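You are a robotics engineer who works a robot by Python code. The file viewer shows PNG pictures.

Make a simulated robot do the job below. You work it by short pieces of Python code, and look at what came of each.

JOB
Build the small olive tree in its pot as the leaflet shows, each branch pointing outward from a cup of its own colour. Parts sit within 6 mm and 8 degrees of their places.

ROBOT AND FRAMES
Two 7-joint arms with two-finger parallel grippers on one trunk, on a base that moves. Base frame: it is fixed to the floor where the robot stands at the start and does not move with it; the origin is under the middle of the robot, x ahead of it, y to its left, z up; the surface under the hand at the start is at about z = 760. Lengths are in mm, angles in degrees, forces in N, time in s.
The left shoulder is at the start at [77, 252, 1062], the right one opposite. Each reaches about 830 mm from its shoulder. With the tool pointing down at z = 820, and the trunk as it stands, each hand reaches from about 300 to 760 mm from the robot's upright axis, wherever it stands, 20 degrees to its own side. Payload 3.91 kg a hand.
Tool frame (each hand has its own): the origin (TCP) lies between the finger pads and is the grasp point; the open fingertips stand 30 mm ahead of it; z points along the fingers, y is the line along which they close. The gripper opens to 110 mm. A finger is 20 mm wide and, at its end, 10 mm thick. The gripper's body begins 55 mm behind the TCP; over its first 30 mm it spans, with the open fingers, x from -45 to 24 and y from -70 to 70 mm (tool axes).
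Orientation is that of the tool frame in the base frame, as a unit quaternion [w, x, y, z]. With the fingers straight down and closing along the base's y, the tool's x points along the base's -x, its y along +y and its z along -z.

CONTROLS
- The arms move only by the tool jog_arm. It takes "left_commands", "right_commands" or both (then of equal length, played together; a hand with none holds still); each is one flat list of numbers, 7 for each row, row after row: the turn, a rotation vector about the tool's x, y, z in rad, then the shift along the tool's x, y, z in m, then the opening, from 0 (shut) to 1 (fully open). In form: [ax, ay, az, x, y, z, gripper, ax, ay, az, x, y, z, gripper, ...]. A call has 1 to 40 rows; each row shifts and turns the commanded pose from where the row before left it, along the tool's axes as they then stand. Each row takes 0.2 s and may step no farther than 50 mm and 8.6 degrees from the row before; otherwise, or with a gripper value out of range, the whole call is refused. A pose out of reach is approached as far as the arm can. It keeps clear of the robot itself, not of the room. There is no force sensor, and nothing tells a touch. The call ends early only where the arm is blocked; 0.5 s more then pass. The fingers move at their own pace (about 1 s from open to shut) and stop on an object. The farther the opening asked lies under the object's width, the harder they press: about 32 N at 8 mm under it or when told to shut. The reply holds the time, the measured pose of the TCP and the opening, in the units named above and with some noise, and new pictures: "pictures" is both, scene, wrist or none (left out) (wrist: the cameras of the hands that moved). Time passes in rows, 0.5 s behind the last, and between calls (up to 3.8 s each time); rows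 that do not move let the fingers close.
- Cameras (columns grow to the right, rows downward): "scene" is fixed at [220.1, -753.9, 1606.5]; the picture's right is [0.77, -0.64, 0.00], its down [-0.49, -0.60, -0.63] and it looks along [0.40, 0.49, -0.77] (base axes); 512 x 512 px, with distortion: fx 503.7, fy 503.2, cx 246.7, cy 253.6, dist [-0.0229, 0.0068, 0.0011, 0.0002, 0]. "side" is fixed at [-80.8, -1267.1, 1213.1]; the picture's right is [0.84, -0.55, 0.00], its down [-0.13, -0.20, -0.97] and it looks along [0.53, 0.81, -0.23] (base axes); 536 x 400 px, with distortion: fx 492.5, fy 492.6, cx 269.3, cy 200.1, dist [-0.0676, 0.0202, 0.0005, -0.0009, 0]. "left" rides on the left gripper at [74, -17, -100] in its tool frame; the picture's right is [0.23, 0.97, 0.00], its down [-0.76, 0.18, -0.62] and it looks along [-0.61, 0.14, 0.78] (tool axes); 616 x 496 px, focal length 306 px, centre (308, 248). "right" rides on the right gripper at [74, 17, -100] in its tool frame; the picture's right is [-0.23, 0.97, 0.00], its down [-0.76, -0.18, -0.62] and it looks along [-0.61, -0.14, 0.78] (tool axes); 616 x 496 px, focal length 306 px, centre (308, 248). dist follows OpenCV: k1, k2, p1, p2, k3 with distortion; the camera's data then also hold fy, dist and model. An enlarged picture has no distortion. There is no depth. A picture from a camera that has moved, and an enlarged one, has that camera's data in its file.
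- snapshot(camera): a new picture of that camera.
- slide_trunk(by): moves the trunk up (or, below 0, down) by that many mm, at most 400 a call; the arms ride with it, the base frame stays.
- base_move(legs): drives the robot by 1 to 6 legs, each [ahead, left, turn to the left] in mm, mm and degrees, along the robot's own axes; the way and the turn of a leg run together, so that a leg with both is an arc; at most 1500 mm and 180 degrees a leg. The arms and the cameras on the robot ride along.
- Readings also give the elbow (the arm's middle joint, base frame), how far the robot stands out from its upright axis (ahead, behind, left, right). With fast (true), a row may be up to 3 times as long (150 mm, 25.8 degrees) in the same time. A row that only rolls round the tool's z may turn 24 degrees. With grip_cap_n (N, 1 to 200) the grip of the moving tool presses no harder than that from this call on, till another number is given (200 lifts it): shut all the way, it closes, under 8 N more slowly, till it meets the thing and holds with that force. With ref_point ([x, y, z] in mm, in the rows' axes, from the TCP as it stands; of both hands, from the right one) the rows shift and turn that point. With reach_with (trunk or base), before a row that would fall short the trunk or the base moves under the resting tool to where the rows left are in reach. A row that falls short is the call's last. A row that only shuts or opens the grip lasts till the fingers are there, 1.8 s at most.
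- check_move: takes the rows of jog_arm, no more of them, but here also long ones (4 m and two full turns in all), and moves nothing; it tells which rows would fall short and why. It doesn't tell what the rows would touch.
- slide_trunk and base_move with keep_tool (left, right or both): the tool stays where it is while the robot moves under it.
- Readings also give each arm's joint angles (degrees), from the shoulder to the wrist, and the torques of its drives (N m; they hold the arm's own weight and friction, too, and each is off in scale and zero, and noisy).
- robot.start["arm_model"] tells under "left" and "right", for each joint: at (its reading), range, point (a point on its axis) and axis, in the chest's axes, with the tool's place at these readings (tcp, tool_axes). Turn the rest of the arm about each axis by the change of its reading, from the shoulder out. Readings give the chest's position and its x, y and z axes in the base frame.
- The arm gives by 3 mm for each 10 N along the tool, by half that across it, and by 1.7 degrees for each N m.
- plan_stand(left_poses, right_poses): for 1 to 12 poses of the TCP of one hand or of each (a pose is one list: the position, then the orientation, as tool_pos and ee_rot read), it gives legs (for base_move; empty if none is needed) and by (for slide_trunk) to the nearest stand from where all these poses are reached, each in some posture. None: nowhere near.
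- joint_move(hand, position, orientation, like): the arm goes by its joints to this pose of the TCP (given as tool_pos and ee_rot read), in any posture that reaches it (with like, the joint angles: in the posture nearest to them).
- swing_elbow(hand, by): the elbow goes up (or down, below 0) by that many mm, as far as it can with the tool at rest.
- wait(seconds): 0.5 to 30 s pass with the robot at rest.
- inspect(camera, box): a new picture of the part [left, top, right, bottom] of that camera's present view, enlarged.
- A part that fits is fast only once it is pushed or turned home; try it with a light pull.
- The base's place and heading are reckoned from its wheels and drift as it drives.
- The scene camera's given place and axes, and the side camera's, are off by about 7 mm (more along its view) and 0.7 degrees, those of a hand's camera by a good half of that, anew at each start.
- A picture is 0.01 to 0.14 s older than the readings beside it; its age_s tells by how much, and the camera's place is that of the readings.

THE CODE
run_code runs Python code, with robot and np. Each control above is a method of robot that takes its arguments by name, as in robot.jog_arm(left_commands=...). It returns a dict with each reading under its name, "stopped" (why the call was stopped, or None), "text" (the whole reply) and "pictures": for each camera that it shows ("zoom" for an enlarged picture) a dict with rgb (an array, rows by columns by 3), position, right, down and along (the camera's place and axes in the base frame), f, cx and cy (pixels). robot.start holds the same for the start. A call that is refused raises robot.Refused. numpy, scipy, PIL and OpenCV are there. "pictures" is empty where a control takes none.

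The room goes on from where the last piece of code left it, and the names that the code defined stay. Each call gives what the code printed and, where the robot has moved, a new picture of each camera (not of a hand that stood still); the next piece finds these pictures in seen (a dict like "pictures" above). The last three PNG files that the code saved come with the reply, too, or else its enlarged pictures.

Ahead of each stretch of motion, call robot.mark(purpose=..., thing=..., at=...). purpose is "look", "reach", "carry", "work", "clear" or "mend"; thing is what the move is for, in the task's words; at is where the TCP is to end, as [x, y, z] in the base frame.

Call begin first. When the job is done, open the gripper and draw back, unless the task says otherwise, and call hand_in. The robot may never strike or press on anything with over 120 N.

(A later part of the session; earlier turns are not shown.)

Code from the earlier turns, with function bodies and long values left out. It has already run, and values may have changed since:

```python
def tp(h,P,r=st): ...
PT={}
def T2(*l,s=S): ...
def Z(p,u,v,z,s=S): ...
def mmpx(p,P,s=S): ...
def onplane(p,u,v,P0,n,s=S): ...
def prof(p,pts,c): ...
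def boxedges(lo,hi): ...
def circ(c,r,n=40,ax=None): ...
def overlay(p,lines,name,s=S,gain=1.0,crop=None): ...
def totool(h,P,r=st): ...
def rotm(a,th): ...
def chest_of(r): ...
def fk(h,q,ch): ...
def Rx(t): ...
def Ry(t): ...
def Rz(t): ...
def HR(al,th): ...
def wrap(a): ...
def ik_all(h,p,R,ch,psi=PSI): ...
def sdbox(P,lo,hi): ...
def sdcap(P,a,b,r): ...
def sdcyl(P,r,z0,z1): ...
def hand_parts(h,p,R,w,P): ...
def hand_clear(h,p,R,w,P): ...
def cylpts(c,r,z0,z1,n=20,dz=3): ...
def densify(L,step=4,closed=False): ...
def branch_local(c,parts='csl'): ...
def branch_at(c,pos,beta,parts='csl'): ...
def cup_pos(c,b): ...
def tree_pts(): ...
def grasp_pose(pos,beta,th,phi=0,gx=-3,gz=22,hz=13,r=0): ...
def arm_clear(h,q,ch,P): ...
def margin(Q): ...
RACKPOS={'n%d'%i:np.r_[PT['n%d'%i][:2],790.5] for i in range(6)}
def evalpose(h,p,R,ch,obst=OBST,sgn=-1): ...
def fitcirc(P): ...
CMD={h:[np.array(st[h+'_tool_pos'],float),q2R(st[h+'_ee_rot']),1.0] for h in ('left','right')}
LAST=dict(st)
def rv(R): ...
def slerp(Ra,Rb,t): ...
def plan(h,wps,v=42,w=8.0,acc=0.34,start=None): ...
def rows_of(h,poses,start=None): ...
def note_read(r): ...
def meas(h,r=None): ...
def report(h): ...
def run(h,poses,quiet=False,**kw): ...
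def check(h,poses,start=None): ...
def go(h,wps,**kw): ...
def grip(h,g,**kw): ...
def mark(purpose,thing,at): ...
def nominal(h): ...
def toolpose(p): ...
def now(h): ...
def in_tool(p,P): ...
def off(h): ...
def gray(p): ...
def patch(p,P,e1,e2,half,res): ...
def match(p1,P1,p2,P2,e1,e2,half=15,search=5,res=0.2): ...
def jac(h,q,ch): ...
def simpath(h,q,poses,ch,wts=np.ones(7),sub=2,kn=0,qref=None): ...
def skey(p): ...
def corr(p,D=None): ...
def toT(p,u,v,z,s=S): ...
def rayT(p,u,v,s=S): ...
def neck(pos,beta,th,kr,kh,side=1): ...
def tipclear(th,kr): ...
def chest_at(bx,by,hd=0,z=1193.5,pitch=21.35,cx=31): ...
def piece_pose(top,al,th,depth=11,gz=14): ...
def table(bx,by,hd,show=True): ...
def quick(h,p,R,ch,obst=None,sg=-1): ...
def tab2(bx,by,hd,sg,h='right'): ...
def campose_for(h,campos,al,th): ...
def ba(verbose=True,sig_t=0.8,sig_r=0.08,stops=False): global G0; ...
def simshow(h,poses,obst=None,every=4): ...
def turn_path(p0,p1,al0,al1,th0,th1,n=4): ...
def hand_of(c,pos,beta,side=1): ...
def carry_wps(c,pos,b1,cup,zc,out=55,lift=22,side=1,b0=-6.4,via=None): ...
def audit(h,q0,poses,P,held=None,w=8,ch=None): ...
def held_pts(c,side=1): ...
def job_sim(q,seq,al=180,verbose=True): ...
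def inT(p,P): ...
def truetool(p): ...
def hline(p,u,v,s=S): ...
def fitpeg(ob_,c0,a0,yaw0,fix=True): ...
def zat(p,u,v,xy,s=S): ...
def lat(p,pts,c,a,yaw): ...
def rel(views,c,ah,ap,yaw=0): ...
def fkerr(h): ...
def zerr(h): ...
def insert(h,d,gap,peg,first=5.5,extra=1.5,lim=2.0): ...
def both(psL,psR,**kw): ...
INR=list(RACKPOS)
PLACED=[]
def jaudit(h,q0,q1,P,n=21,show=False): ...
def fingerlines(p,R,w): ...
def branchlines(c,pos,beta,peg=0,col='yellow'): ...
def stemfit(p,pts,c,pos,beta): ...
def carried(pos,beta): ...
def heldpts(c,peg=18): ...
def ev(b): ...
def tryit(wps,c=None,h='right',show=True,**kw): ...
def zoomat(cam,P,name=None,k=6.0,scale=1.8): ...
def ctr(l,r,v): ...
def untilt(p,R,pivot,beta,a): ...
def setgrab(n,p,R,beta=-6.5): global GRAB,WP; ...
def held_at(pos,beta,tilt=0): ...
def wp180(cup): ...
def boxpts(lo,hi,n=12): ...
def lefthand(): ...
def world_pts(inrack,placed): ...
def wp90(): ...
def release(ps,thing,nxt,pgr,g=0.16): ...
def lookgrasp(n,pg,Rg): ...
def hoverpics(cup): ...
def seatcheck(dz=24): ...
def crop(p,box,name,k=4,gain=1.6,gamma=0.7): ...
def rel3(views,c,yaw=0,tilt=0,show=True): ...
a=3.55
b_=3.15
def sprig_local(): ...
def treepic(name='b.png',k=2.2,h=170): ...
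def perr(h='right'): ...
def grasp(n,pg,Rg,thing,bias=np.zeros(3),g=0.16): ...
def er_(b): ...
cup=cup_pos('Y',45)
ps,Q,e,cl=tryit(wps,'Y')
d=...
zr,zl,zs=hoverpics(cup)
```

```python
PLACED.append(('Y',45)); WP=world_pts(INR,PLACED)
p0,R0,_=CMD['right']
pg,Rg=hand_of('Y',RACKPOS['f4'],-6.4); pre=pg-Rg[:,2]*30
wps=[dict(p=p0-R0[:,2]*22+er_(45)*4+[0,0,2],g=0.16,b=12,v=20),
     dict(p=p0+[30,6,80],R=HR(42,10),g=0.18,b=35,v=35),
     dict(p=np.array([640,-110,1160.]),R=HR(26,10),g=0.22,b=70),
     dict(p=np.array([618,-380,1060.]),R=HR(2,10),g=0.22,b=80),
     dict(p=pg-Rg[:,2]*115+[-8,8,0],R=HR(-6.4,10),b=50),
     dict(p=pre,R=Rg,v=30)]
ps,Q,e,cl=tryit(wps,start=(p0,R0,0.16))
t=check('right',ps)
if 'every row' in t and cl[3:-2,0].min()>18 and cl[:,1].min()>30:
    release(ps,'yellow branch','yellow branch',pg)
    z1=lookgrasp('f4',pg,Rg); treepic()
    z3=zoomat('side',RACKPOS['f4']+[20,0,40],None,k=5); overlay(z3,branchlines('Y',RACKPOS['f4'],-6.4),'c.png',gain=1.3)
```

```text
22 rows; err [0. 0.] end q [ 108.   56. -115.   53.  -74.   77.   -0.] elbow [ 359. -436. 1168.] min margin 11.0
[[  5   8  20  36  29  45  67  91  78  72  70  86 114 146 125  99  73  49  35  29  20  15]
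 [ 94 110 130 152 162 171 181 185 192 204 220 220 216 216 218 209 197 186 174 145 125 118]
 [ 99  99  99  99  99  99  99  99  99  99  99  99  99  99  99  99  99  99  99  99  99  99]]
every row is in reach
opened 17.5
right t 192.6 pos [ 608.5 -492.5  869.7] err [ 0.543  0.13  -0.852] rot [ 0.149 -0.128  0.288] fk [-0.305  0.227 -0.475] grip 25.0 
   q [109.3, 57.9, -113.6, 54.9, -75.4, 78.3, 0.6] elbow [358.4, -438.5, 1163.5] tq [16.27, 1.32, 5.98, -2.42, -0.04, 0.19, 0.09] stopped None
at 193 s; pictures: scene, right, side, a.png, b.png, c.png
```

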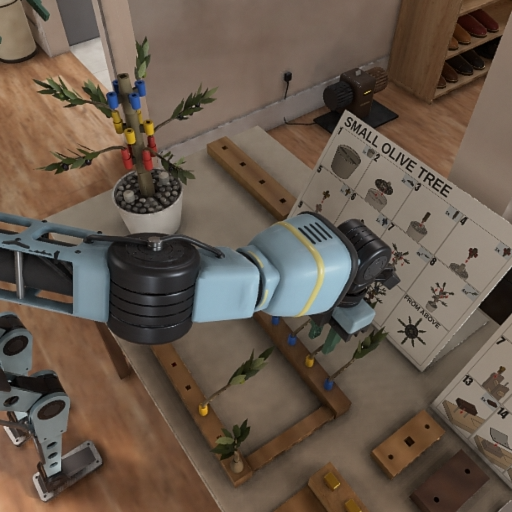

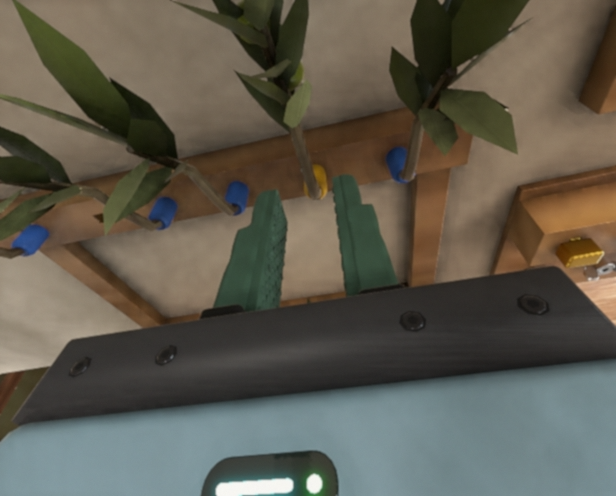

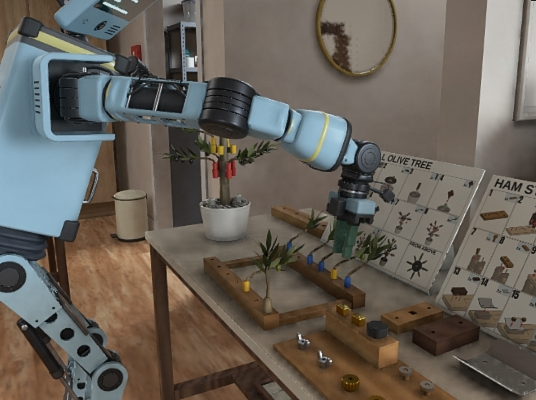

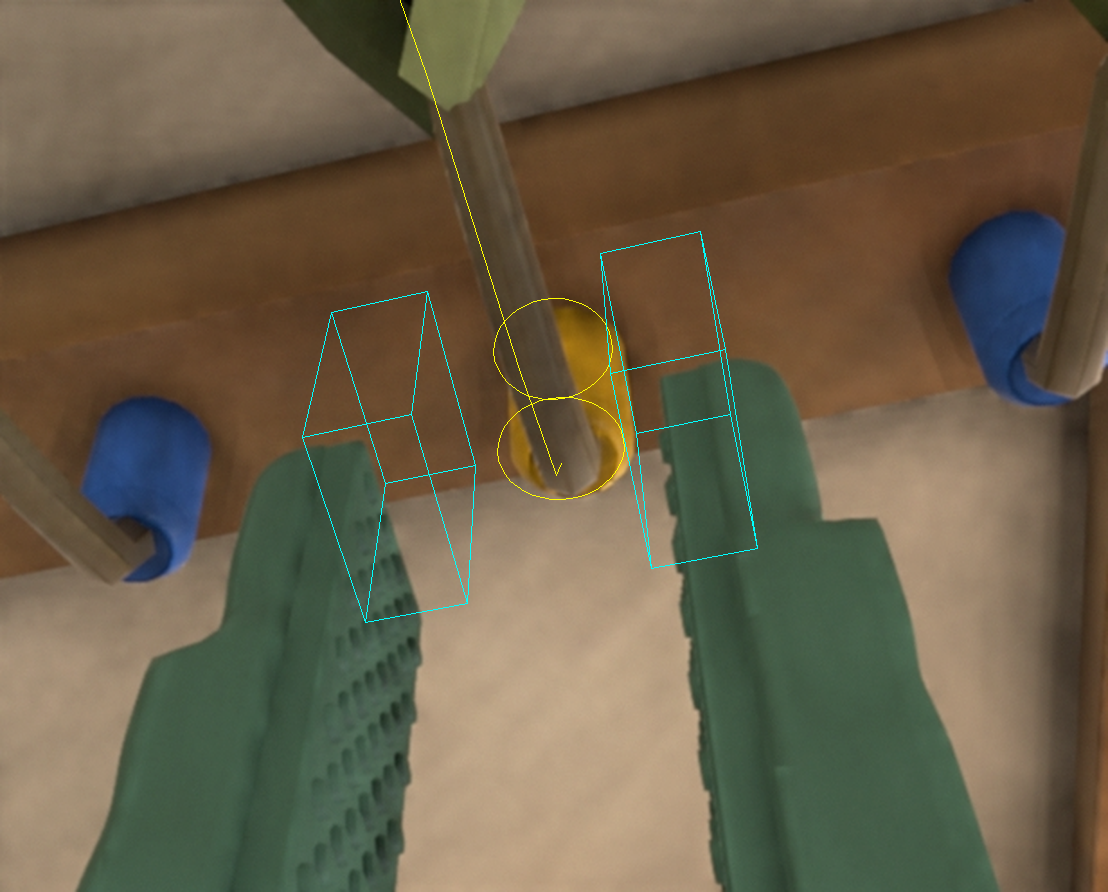

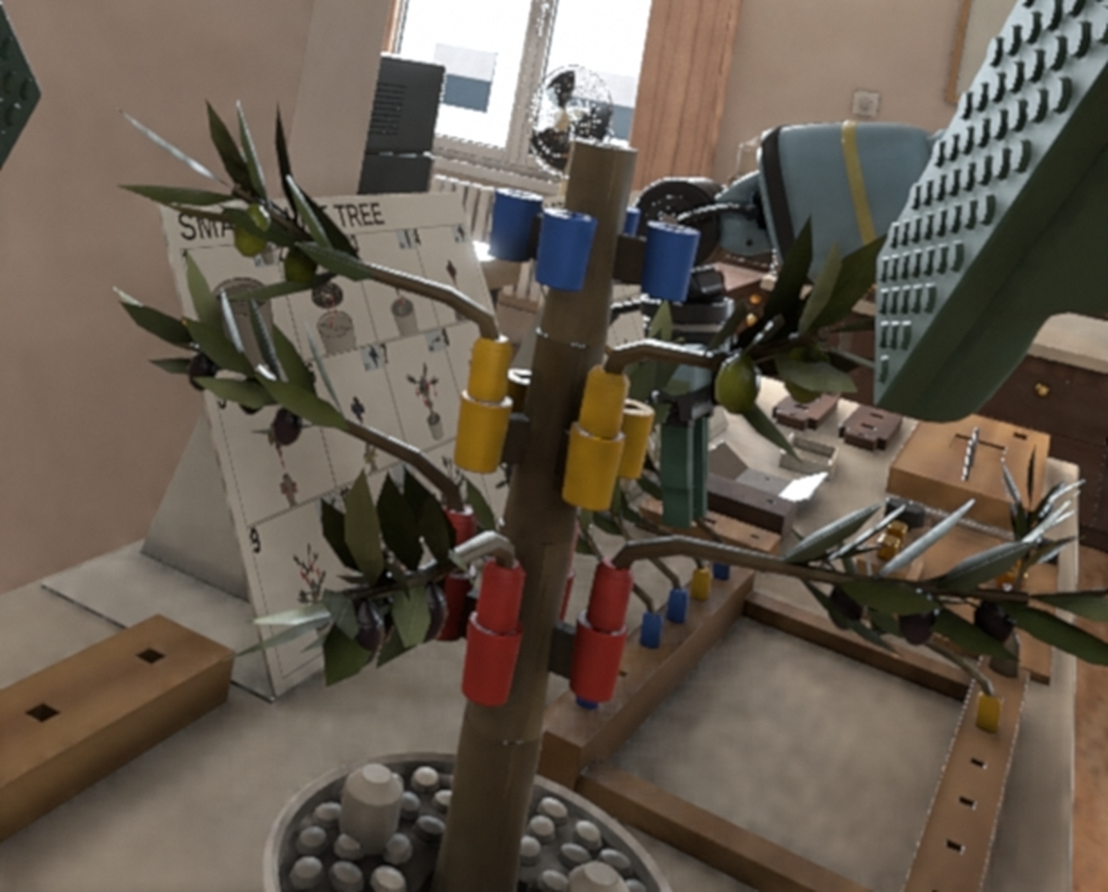

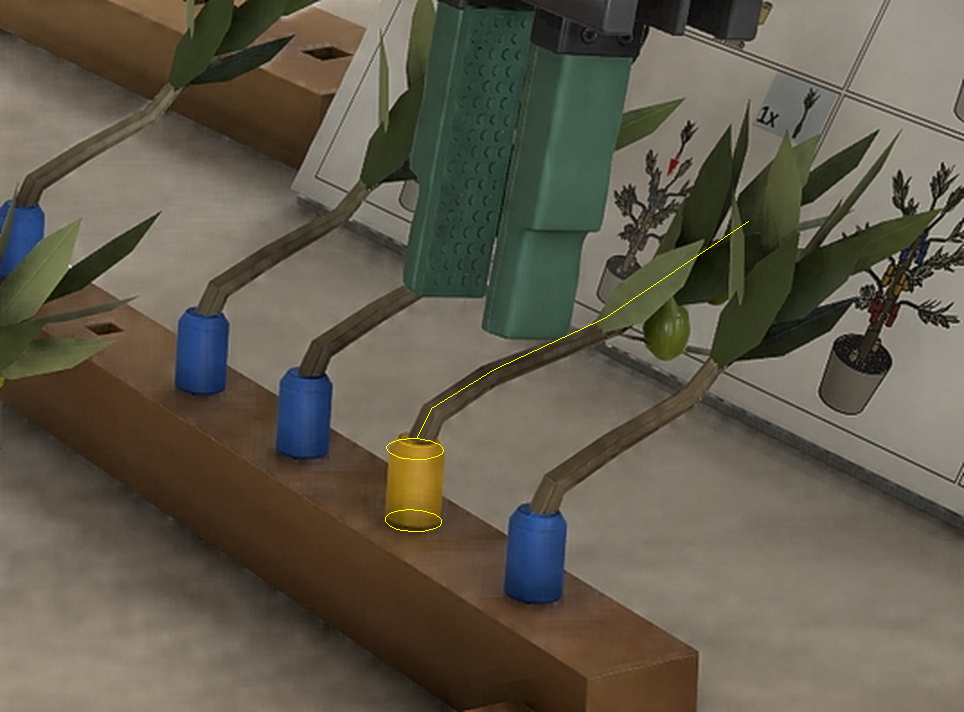

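```python
RACKPOS['f4']=RACKPOS['f4']+[-0.2,-1.1,0]
pg,Rg=hand_of('Y',RACKPOS['f4'],-6.4)
grasp('f4',pg+[0,0,0.6],Rg,'yellow branch')
pos=RACKPOS['f4']; cup=cup_pos('Y',315); print(cup,PT['Y315'])
wps=[dict(p=CMD['right'][0]+[0,0,25],b=3,v=18),
     dict(held_at(pos+[0,0,95],-6.5),b=40),
     dict(held_at([612,-390,1000],-16),b=70),
     dict(held_at([648,-150,1085],-40),b=60),
     dict(held_at(cup+er_(-45)*50+[0,-6,32],-45,1.5),b=30),
     dict(held_at(cup+er_(-45)*20+[0,0,24.5],-45,1.5),b=10,v=25),
     dict(held_at(cup+er_(-45)*2+[0,0,24],-45,1.5),v=14)]
ps,Q,e,cl=tryit(wps,'Y')
t=check('right',ps)
if 'every row' in t and cl[4:-4,2].min()>25 and cl[:,1].min()>30 and 5<LAST['right_grip_width']<6.6:
    mark('carry','yellow branch',ps[-1][0]); run('right',ps)
    zr,zl,zs=hoverpics(cup); seatcheck()
```

```text
arrival error [ 0.13  0.83 -2.44]
right t 194.8 pos [ 603.  -492.6  842.2] err [ 0.511  1.13  -1.116] rot [ 0.159 -0.129  0.402] fk [ 1.386  0.912 -0.89 ] grip 5.0 
   q [104.5, 56.1, -113.8, 51.7, -73.8, 74.8, -1.1] elbow [358.8, -433.7, 1152.7] tq [16.34, 2.11, 5.76, -2.43, 0.01, 0.26, 0.08] stopped None
[ 593.709  -17.539 1035.406] [ 593.823  -17.66  1035.253]
20 rows; err [0. 0.] end q [ 134.   27. -105.   88.  -61.   85.  102.] elbow [ 441. -297. 1307.] min margin 18.0
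[[ 19  32  37  46  58  80 105 129 147 117  94  86  86  85  79  69  47  26  13   7]
 [ 98 115 138 174 187 199 210 222 228 227 225 225 225 207 183 160 145 134 130 128]
 [ 11  11  11  28  52  62  83 101 124 112  82  60  53  54  53  57  33  12   7   7]]
every row is in reach
at 195 s; pictures: scene, right, side
```

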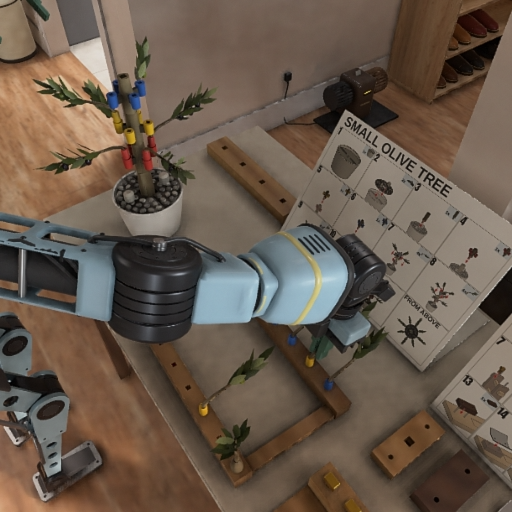

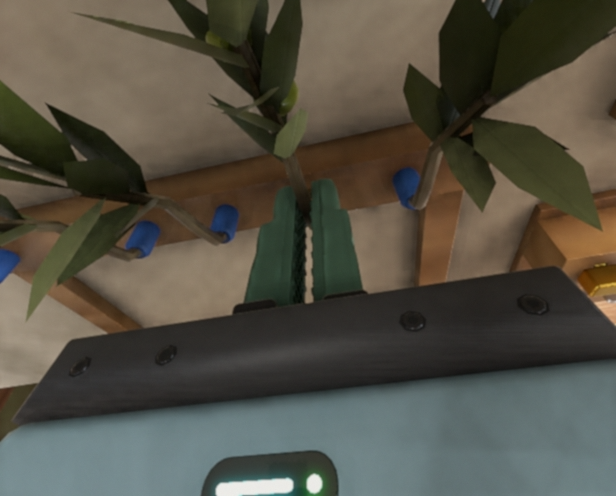

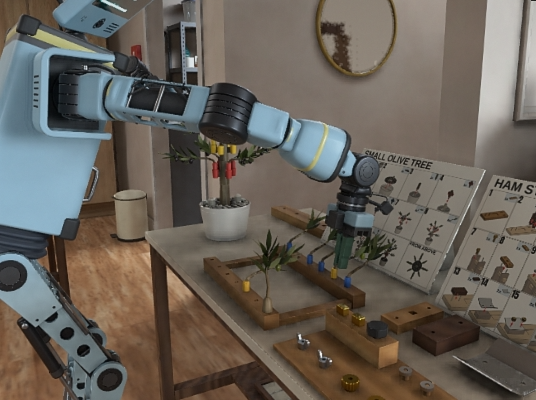

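```python
z1=zoomat('right',RACKPOS['f4']+[3,0,15],'a.png',k=3.0)
z3=zoomat('side',RACKPOS['f4']+[20,0,40],'c.png',k=6)
```

```text
at 195 s; pictures: a.png, c.png
```

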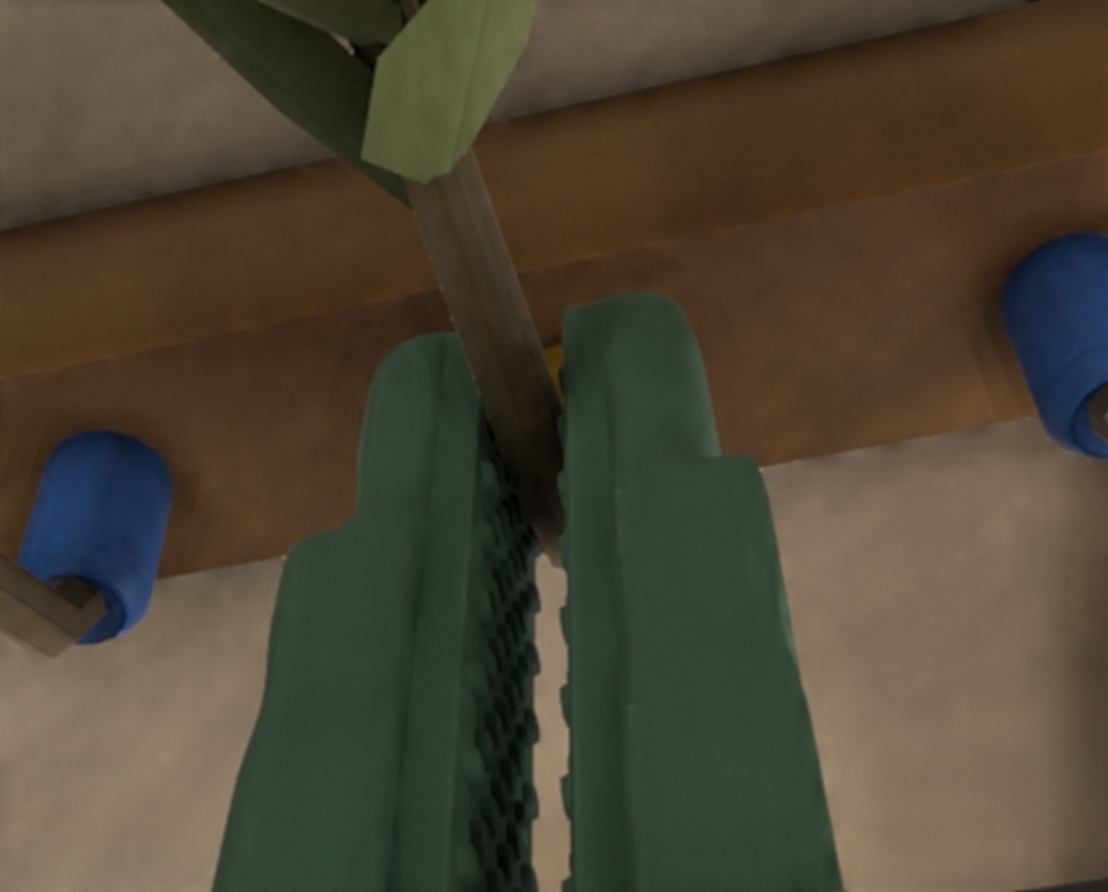

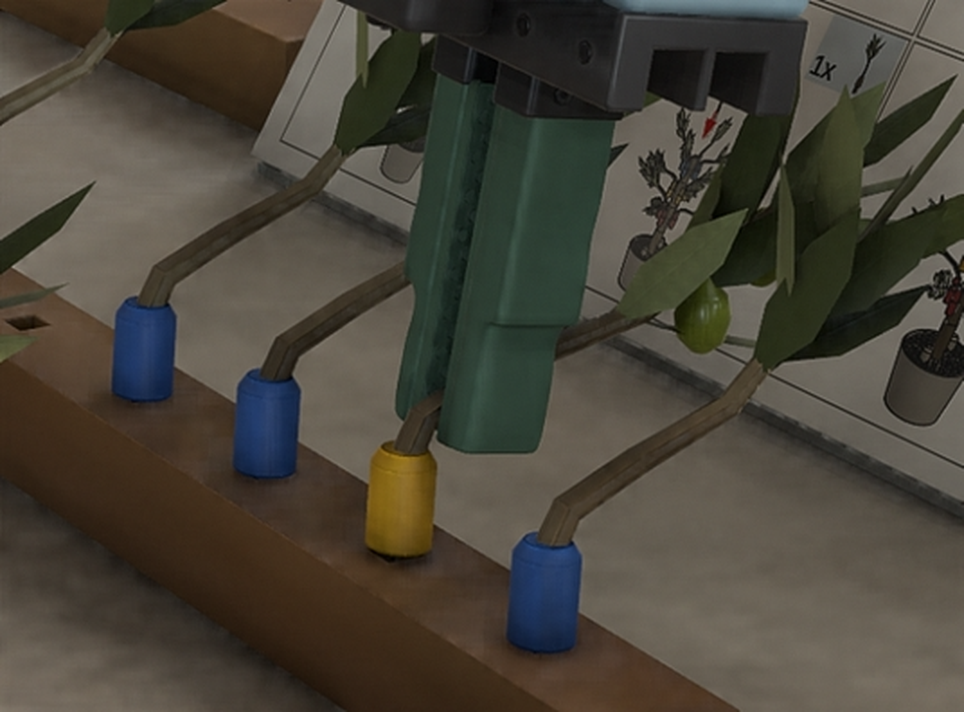

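```python
wps[-1]=dict(held_at(cup+er_(-45)*2.7+[0,0,23.5],-45,1.5),v=14)
ps,Q,e,cl=tryit(wps,'Y',show=False)
mark('carry','yellow branch',ps[-1][0]); run('right',ps)
zr,zl,zs=hoverpics(cup); seatcheck()
```

```text
right t 199.2 pos [ 608.9  -30.5 1112. ] err [0.757 1.426 0.205] rot [0.116 0.002 0.353] fk [0.947 0.899 1.086] grip 5.0 
   q [137.8, 26.6, -106.7, 88.2, -58.6, 84.7, 101.7] elbow [440.2, -296.2, 1306.4] tq [18.52, -0.2, 8.02, -3.17, 0.2, 0.11, 0.06] stopped None
[[  6.   7.   9.]
 [128. 116. 104.]] [32. 33. 34.]
at 199 s; pictures: scene, right, side, a.png, b.png, c.png
```

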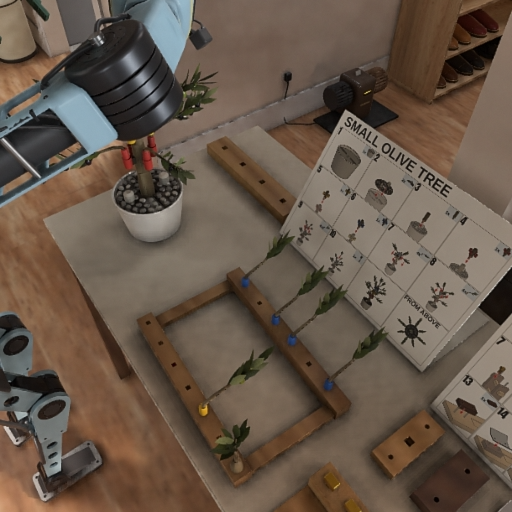

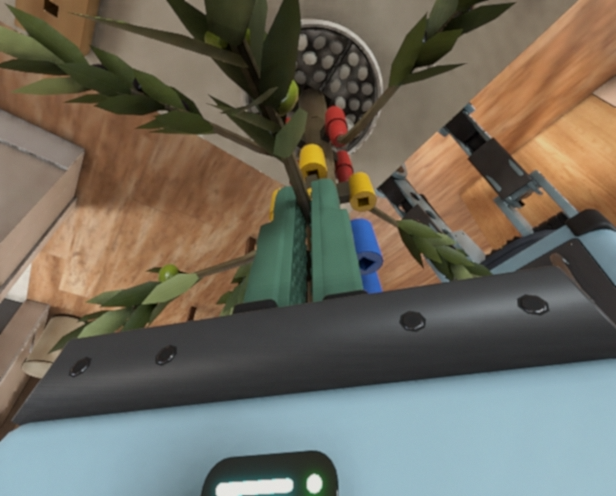

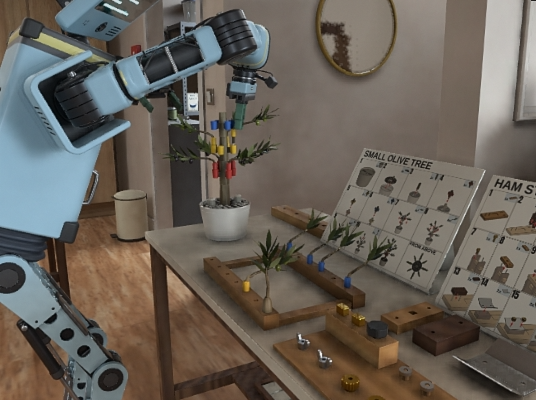

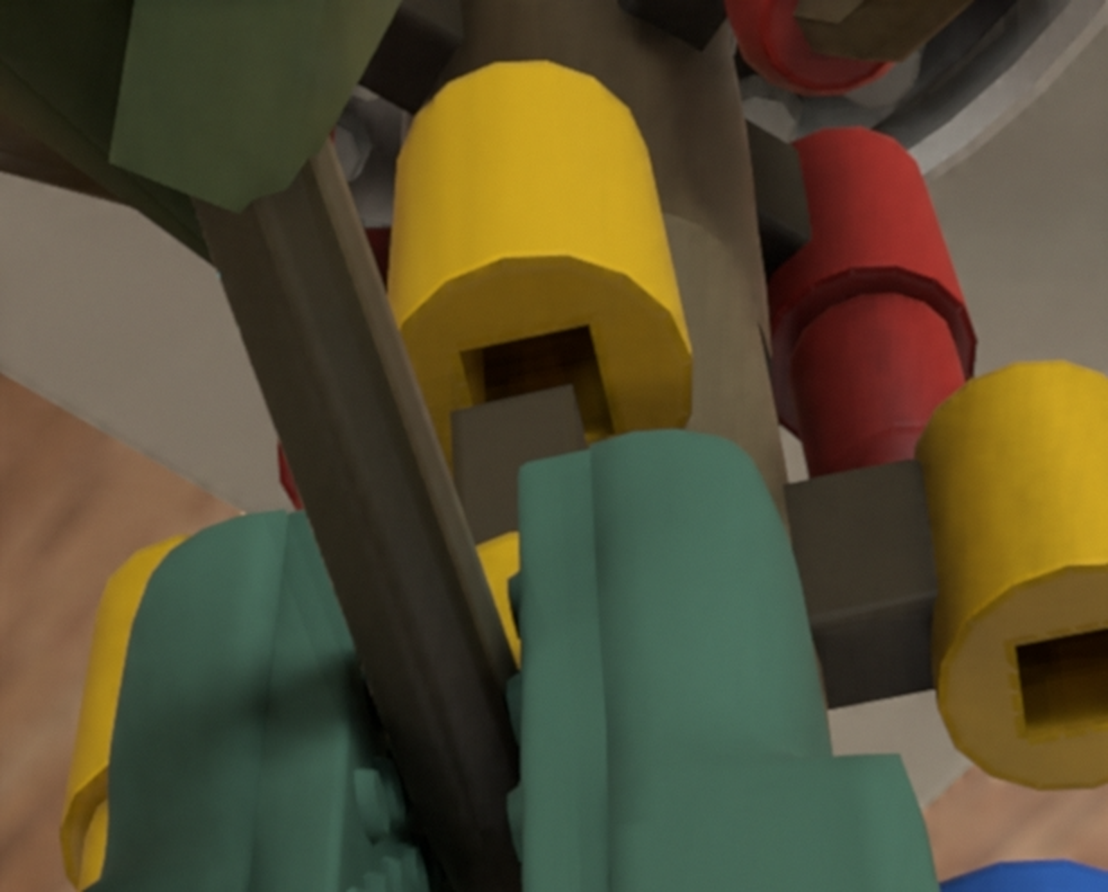

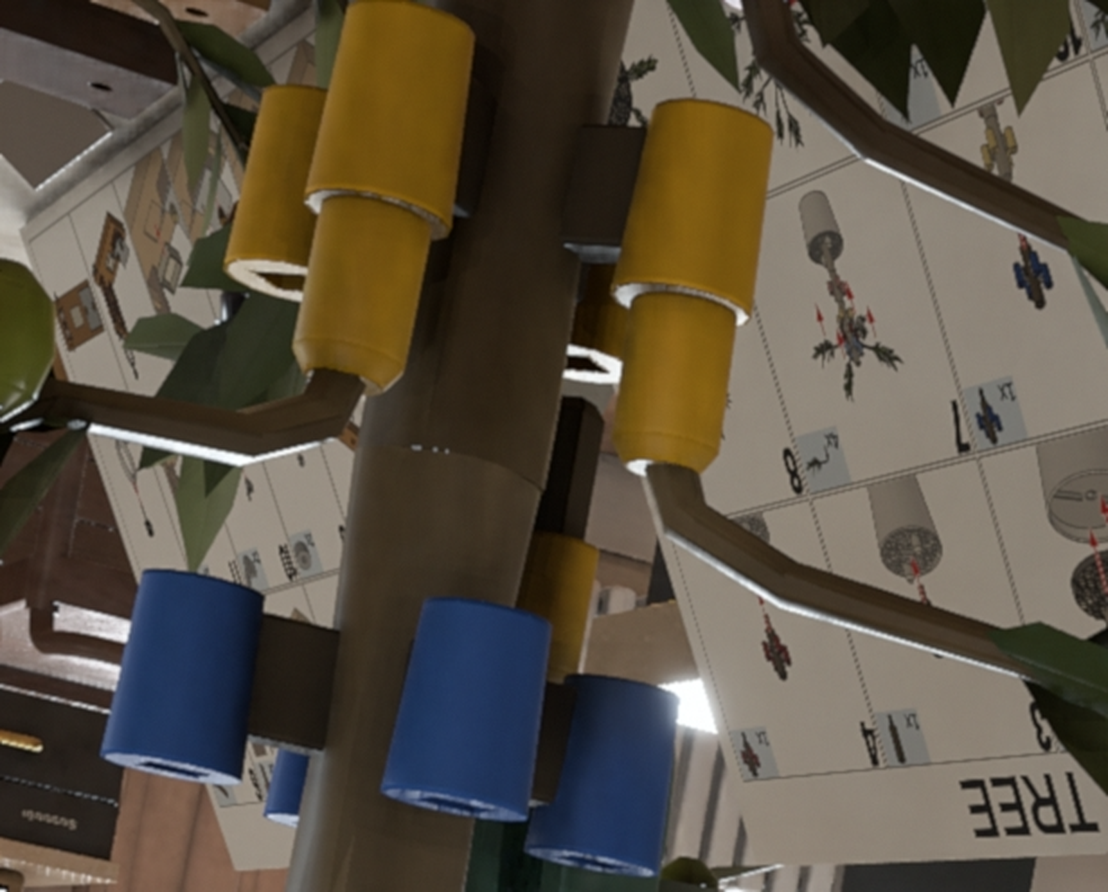

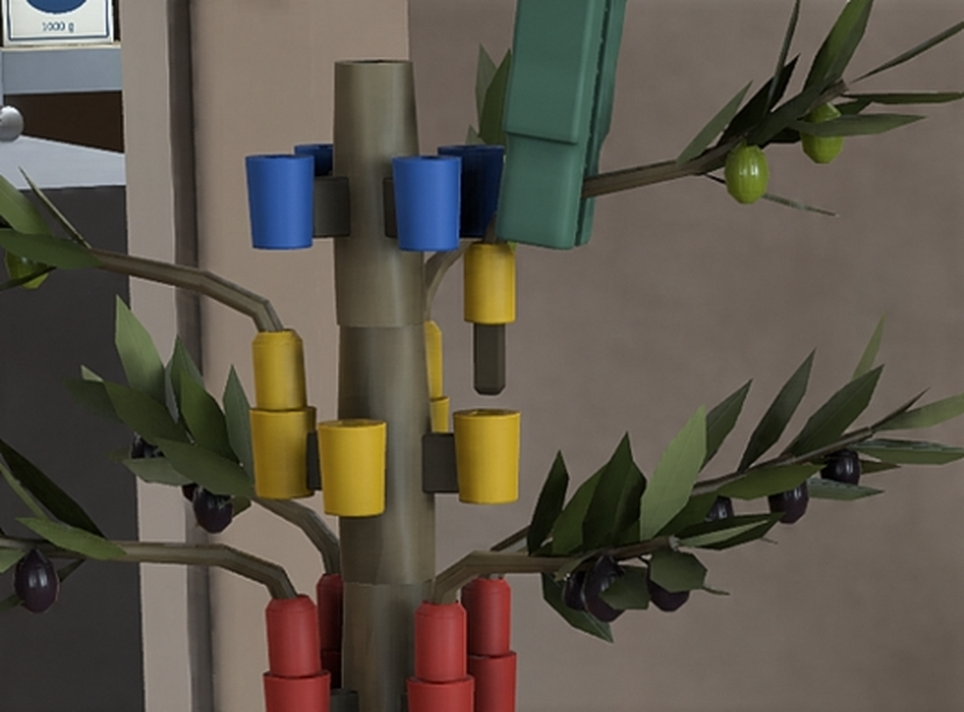

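```python
d,gap=rel3([(zr,[(460,351,(a,a,0)),(590,325,(a,-a,0))],[(451,411,(b_,b_,-18.5)),(571,384,(b_,-b_,-18.5))],1),
      (zs,[(487.5,412.5,(0,0,0))],[(None,321,(0,0,0)),(None,392.5,(0,0,-19.5)),(489.5,None,(0,0,-17))],1)],cup,-45)
```

```text
d [1.15 0.23] gap 24.68 res [ 0.28 -0.   -0.2   0.19 -0.04  0.14  0.18] sd [0.64 0.82 0.7 ]
at 199 s; pictures: none, as the robot has not moved
```

```python
d=np.array([1.15,0.1])
mark('carry','yellow branch',CMD['right'][0]+[-d[0],-d[1],-24.5])
ok=insert('right',d,24.5,19.5,first=4.5,extra=0.0,lim=1.8)
zr,zl,zs=hoverpics(cup)
```

```text
right t 200.4 pos [ 607.   -32.4 1101.9] err [ 0.007 -0.374 -0.395] rot [0.116 0.002 0.353] fk [ 1.748 -0.475  0.205] grip 5.0 
   q [137.0, 27.0, -107.1, 89.1, -59.4, 83.7, 101.9] elbow [441.3, -298.4, 1302.5] tq [17.95, 0.42, 7.99, -2.92, 0.07, 0.14, 0.12] stopped None
lag -0.81
right t 201.7 pos [ 607.1  -32.5 1086.8] err [ 0.107 -0.474 -0.495] rot [0.116 0.002 0.353] fk [ 0.859 -0.386  0.196] grip 5.0 
   q [135.8, 27.3, -107.7, 90.2, -60.5, 82.1, 102.3] elbow [442.3, -298.9, 1297.5] tq [18.13, 0.1, 7.72, -2.8, 0.07, 0.15, 0.09] stopped None
lag at seat -0.84
at 202 s; pictures: scene, right, side, a.png, b.png, c.png
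```

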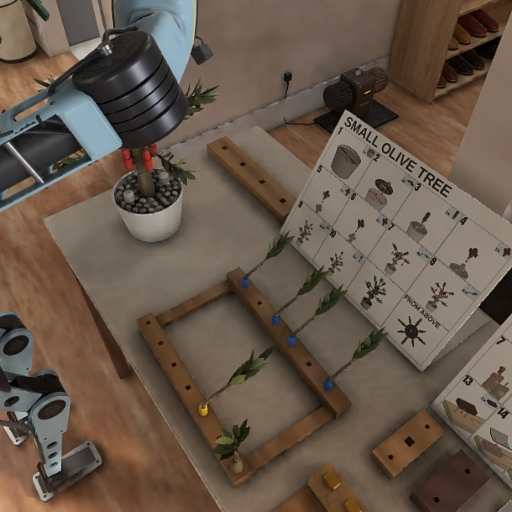

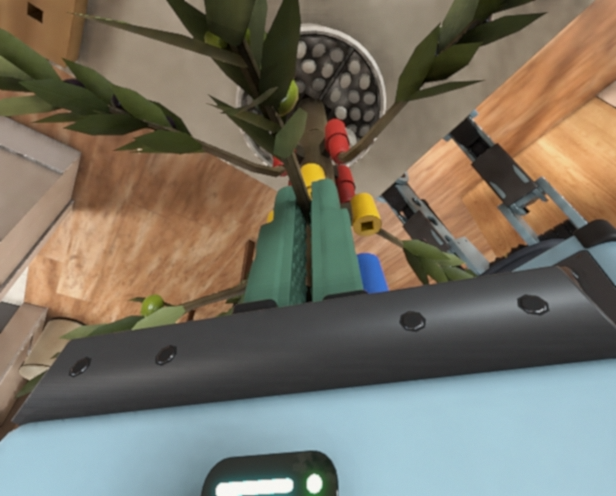

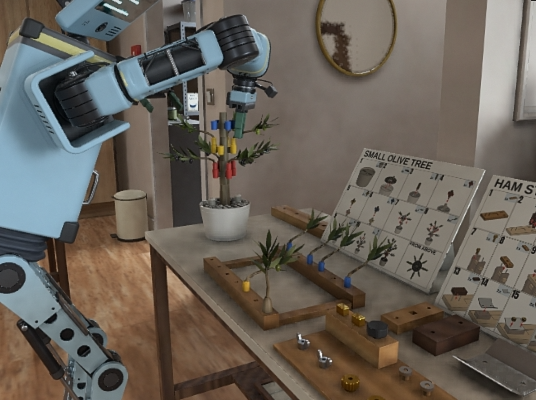

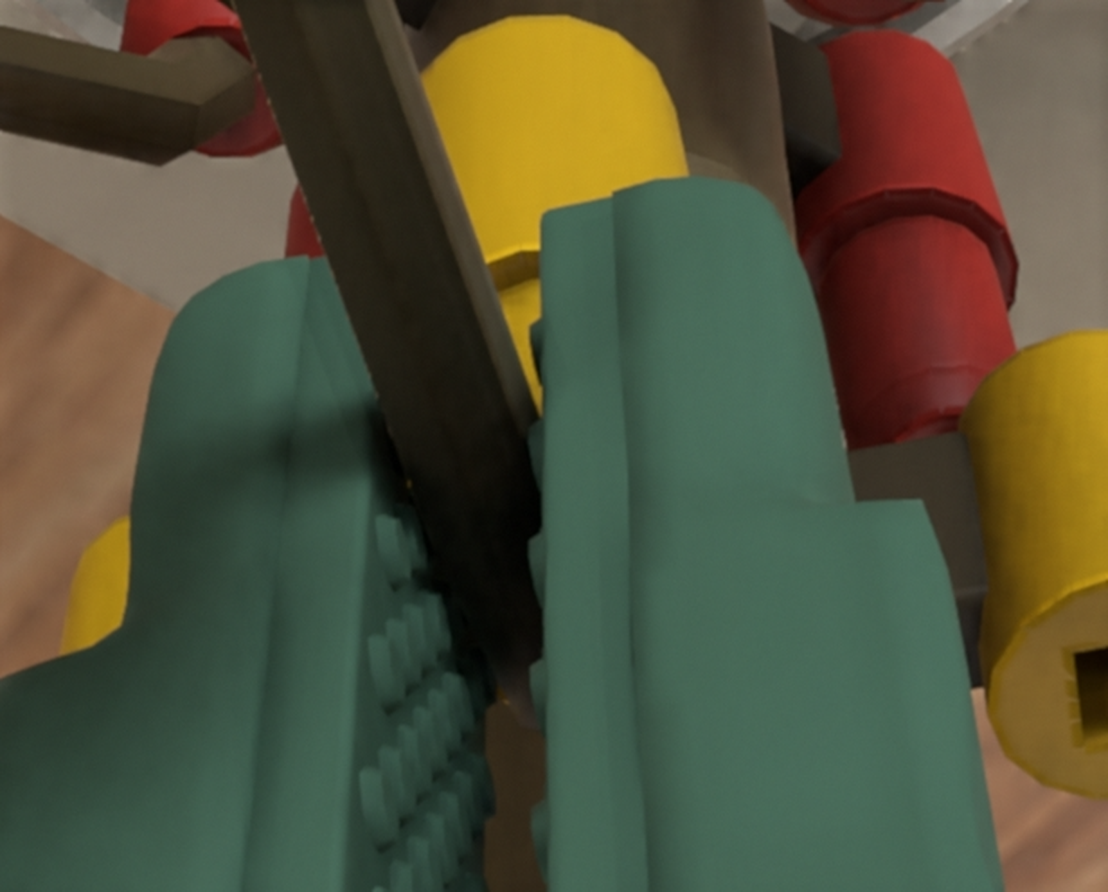

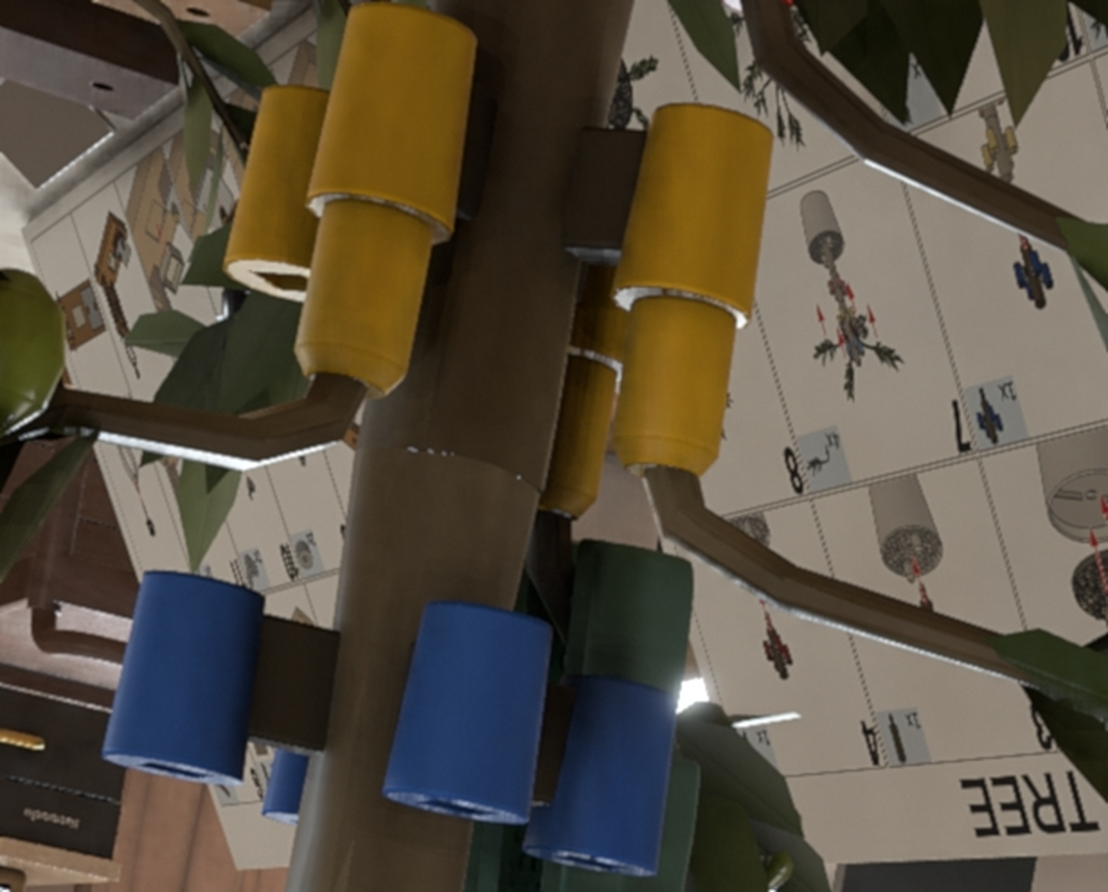

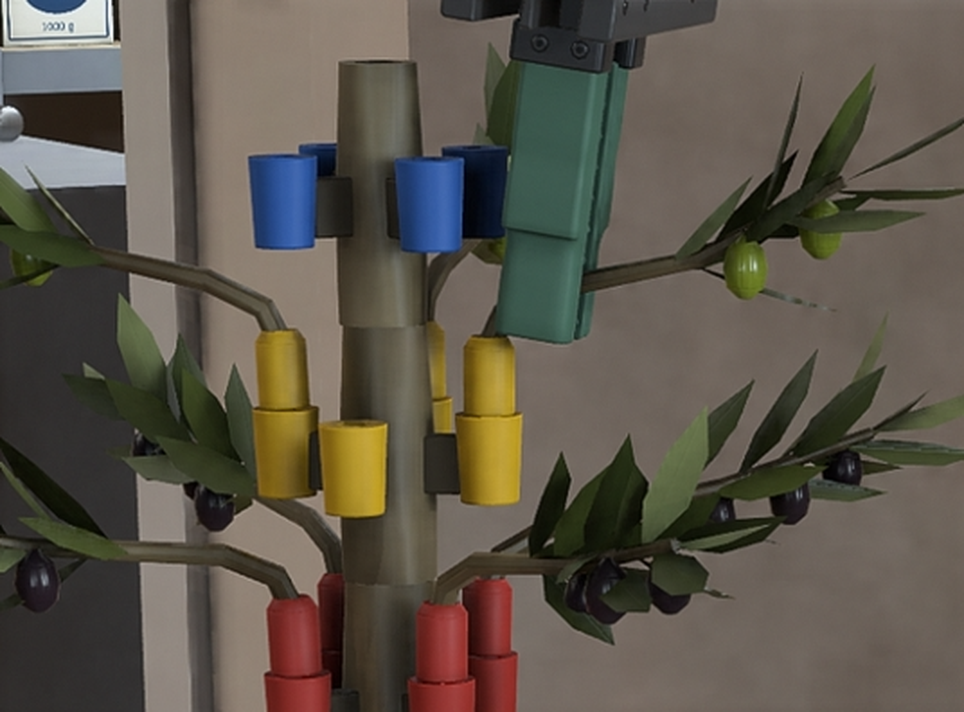

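```python
PLACED.append(('Y',315)); WP=world_pts(INR,PLACED)
p0,R0,_=CMD['right']
pg,Rg=hand_of('Y',RACKPOS['n4'],-6.4); pre=pg-Rg[:,2]*30
wps=[dict(p=p0-R0[:,2]*22+er_(-45)*4+[0,0,2],g=0.16,b=12,v=20),
     dict(p=p0+[2,-34,76],R=HR(-44,10),g=0.18,b=35,v=35),
     dict(p=np.array([530,-210,1140.]),R=HR(-28,10),g=0.22,b=70),
     dict(p=pg-Rg[:,2]*130+[4,20,0],R=HR(-7,10),b=60),
     dict(p=pre,R=Rg,v=30)]
ps,Q,e,cl=tryit(wps,start=(p0,R0,0.16))
t=check('right',ps)
if 'every row' in t and cl[3:-2,0].min()>18 and cl[:,1].min()>30:
    release(ps,'yellow branch','yellow branch',pg)
    z1=lookgrasp('n4',pg,Rg); treepic()
    z3=zoomat('side',RACKPOS['n4']+[20,0,40],None,k=5); overlay(z3,branchlines('Y',RACKPOS['n4'],-6.4),'c.png',gain=1.3)
```

```text
20 rows; err [0. 0.] end q [ 125.   93. -127.  109.  -94.   77.   23.] elbow [ 166. -507. 1176.] min margin 18.0
[[  5   7  21  32  39  65  76  74  74  86 108 125 129  99  77  61  48  34  19  15]
 [100 116 137 161 170 177 188 199 209 217 211 205 203 196 174 154 133 112  97  93]
 [ 99  99  99  99  99  99  99  99  99  99  99  99  99  99  99  99  99  99  99  99]]
every row is in reach
opened 17.2
right t 206.6 pos [ 413.2 -445.6  868.9] err [ 0.534 -1.001 -2.152] rot [0.151 0.1   0.175] fk [ 0.764 -1.12  -0.691] grip 24.5 
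   q [120.9, 93.9, -120.2, 109.5, -93.8, 79.4, 22.5] elbow [160.8, -508.0, 1164.0] tq [6.69, -2.07, 8.19, 0.46, -0.03, 0.29, 0.11] stopped None
at 207 s; pictures: scene, right, side, a.png, b.png, c.png
```

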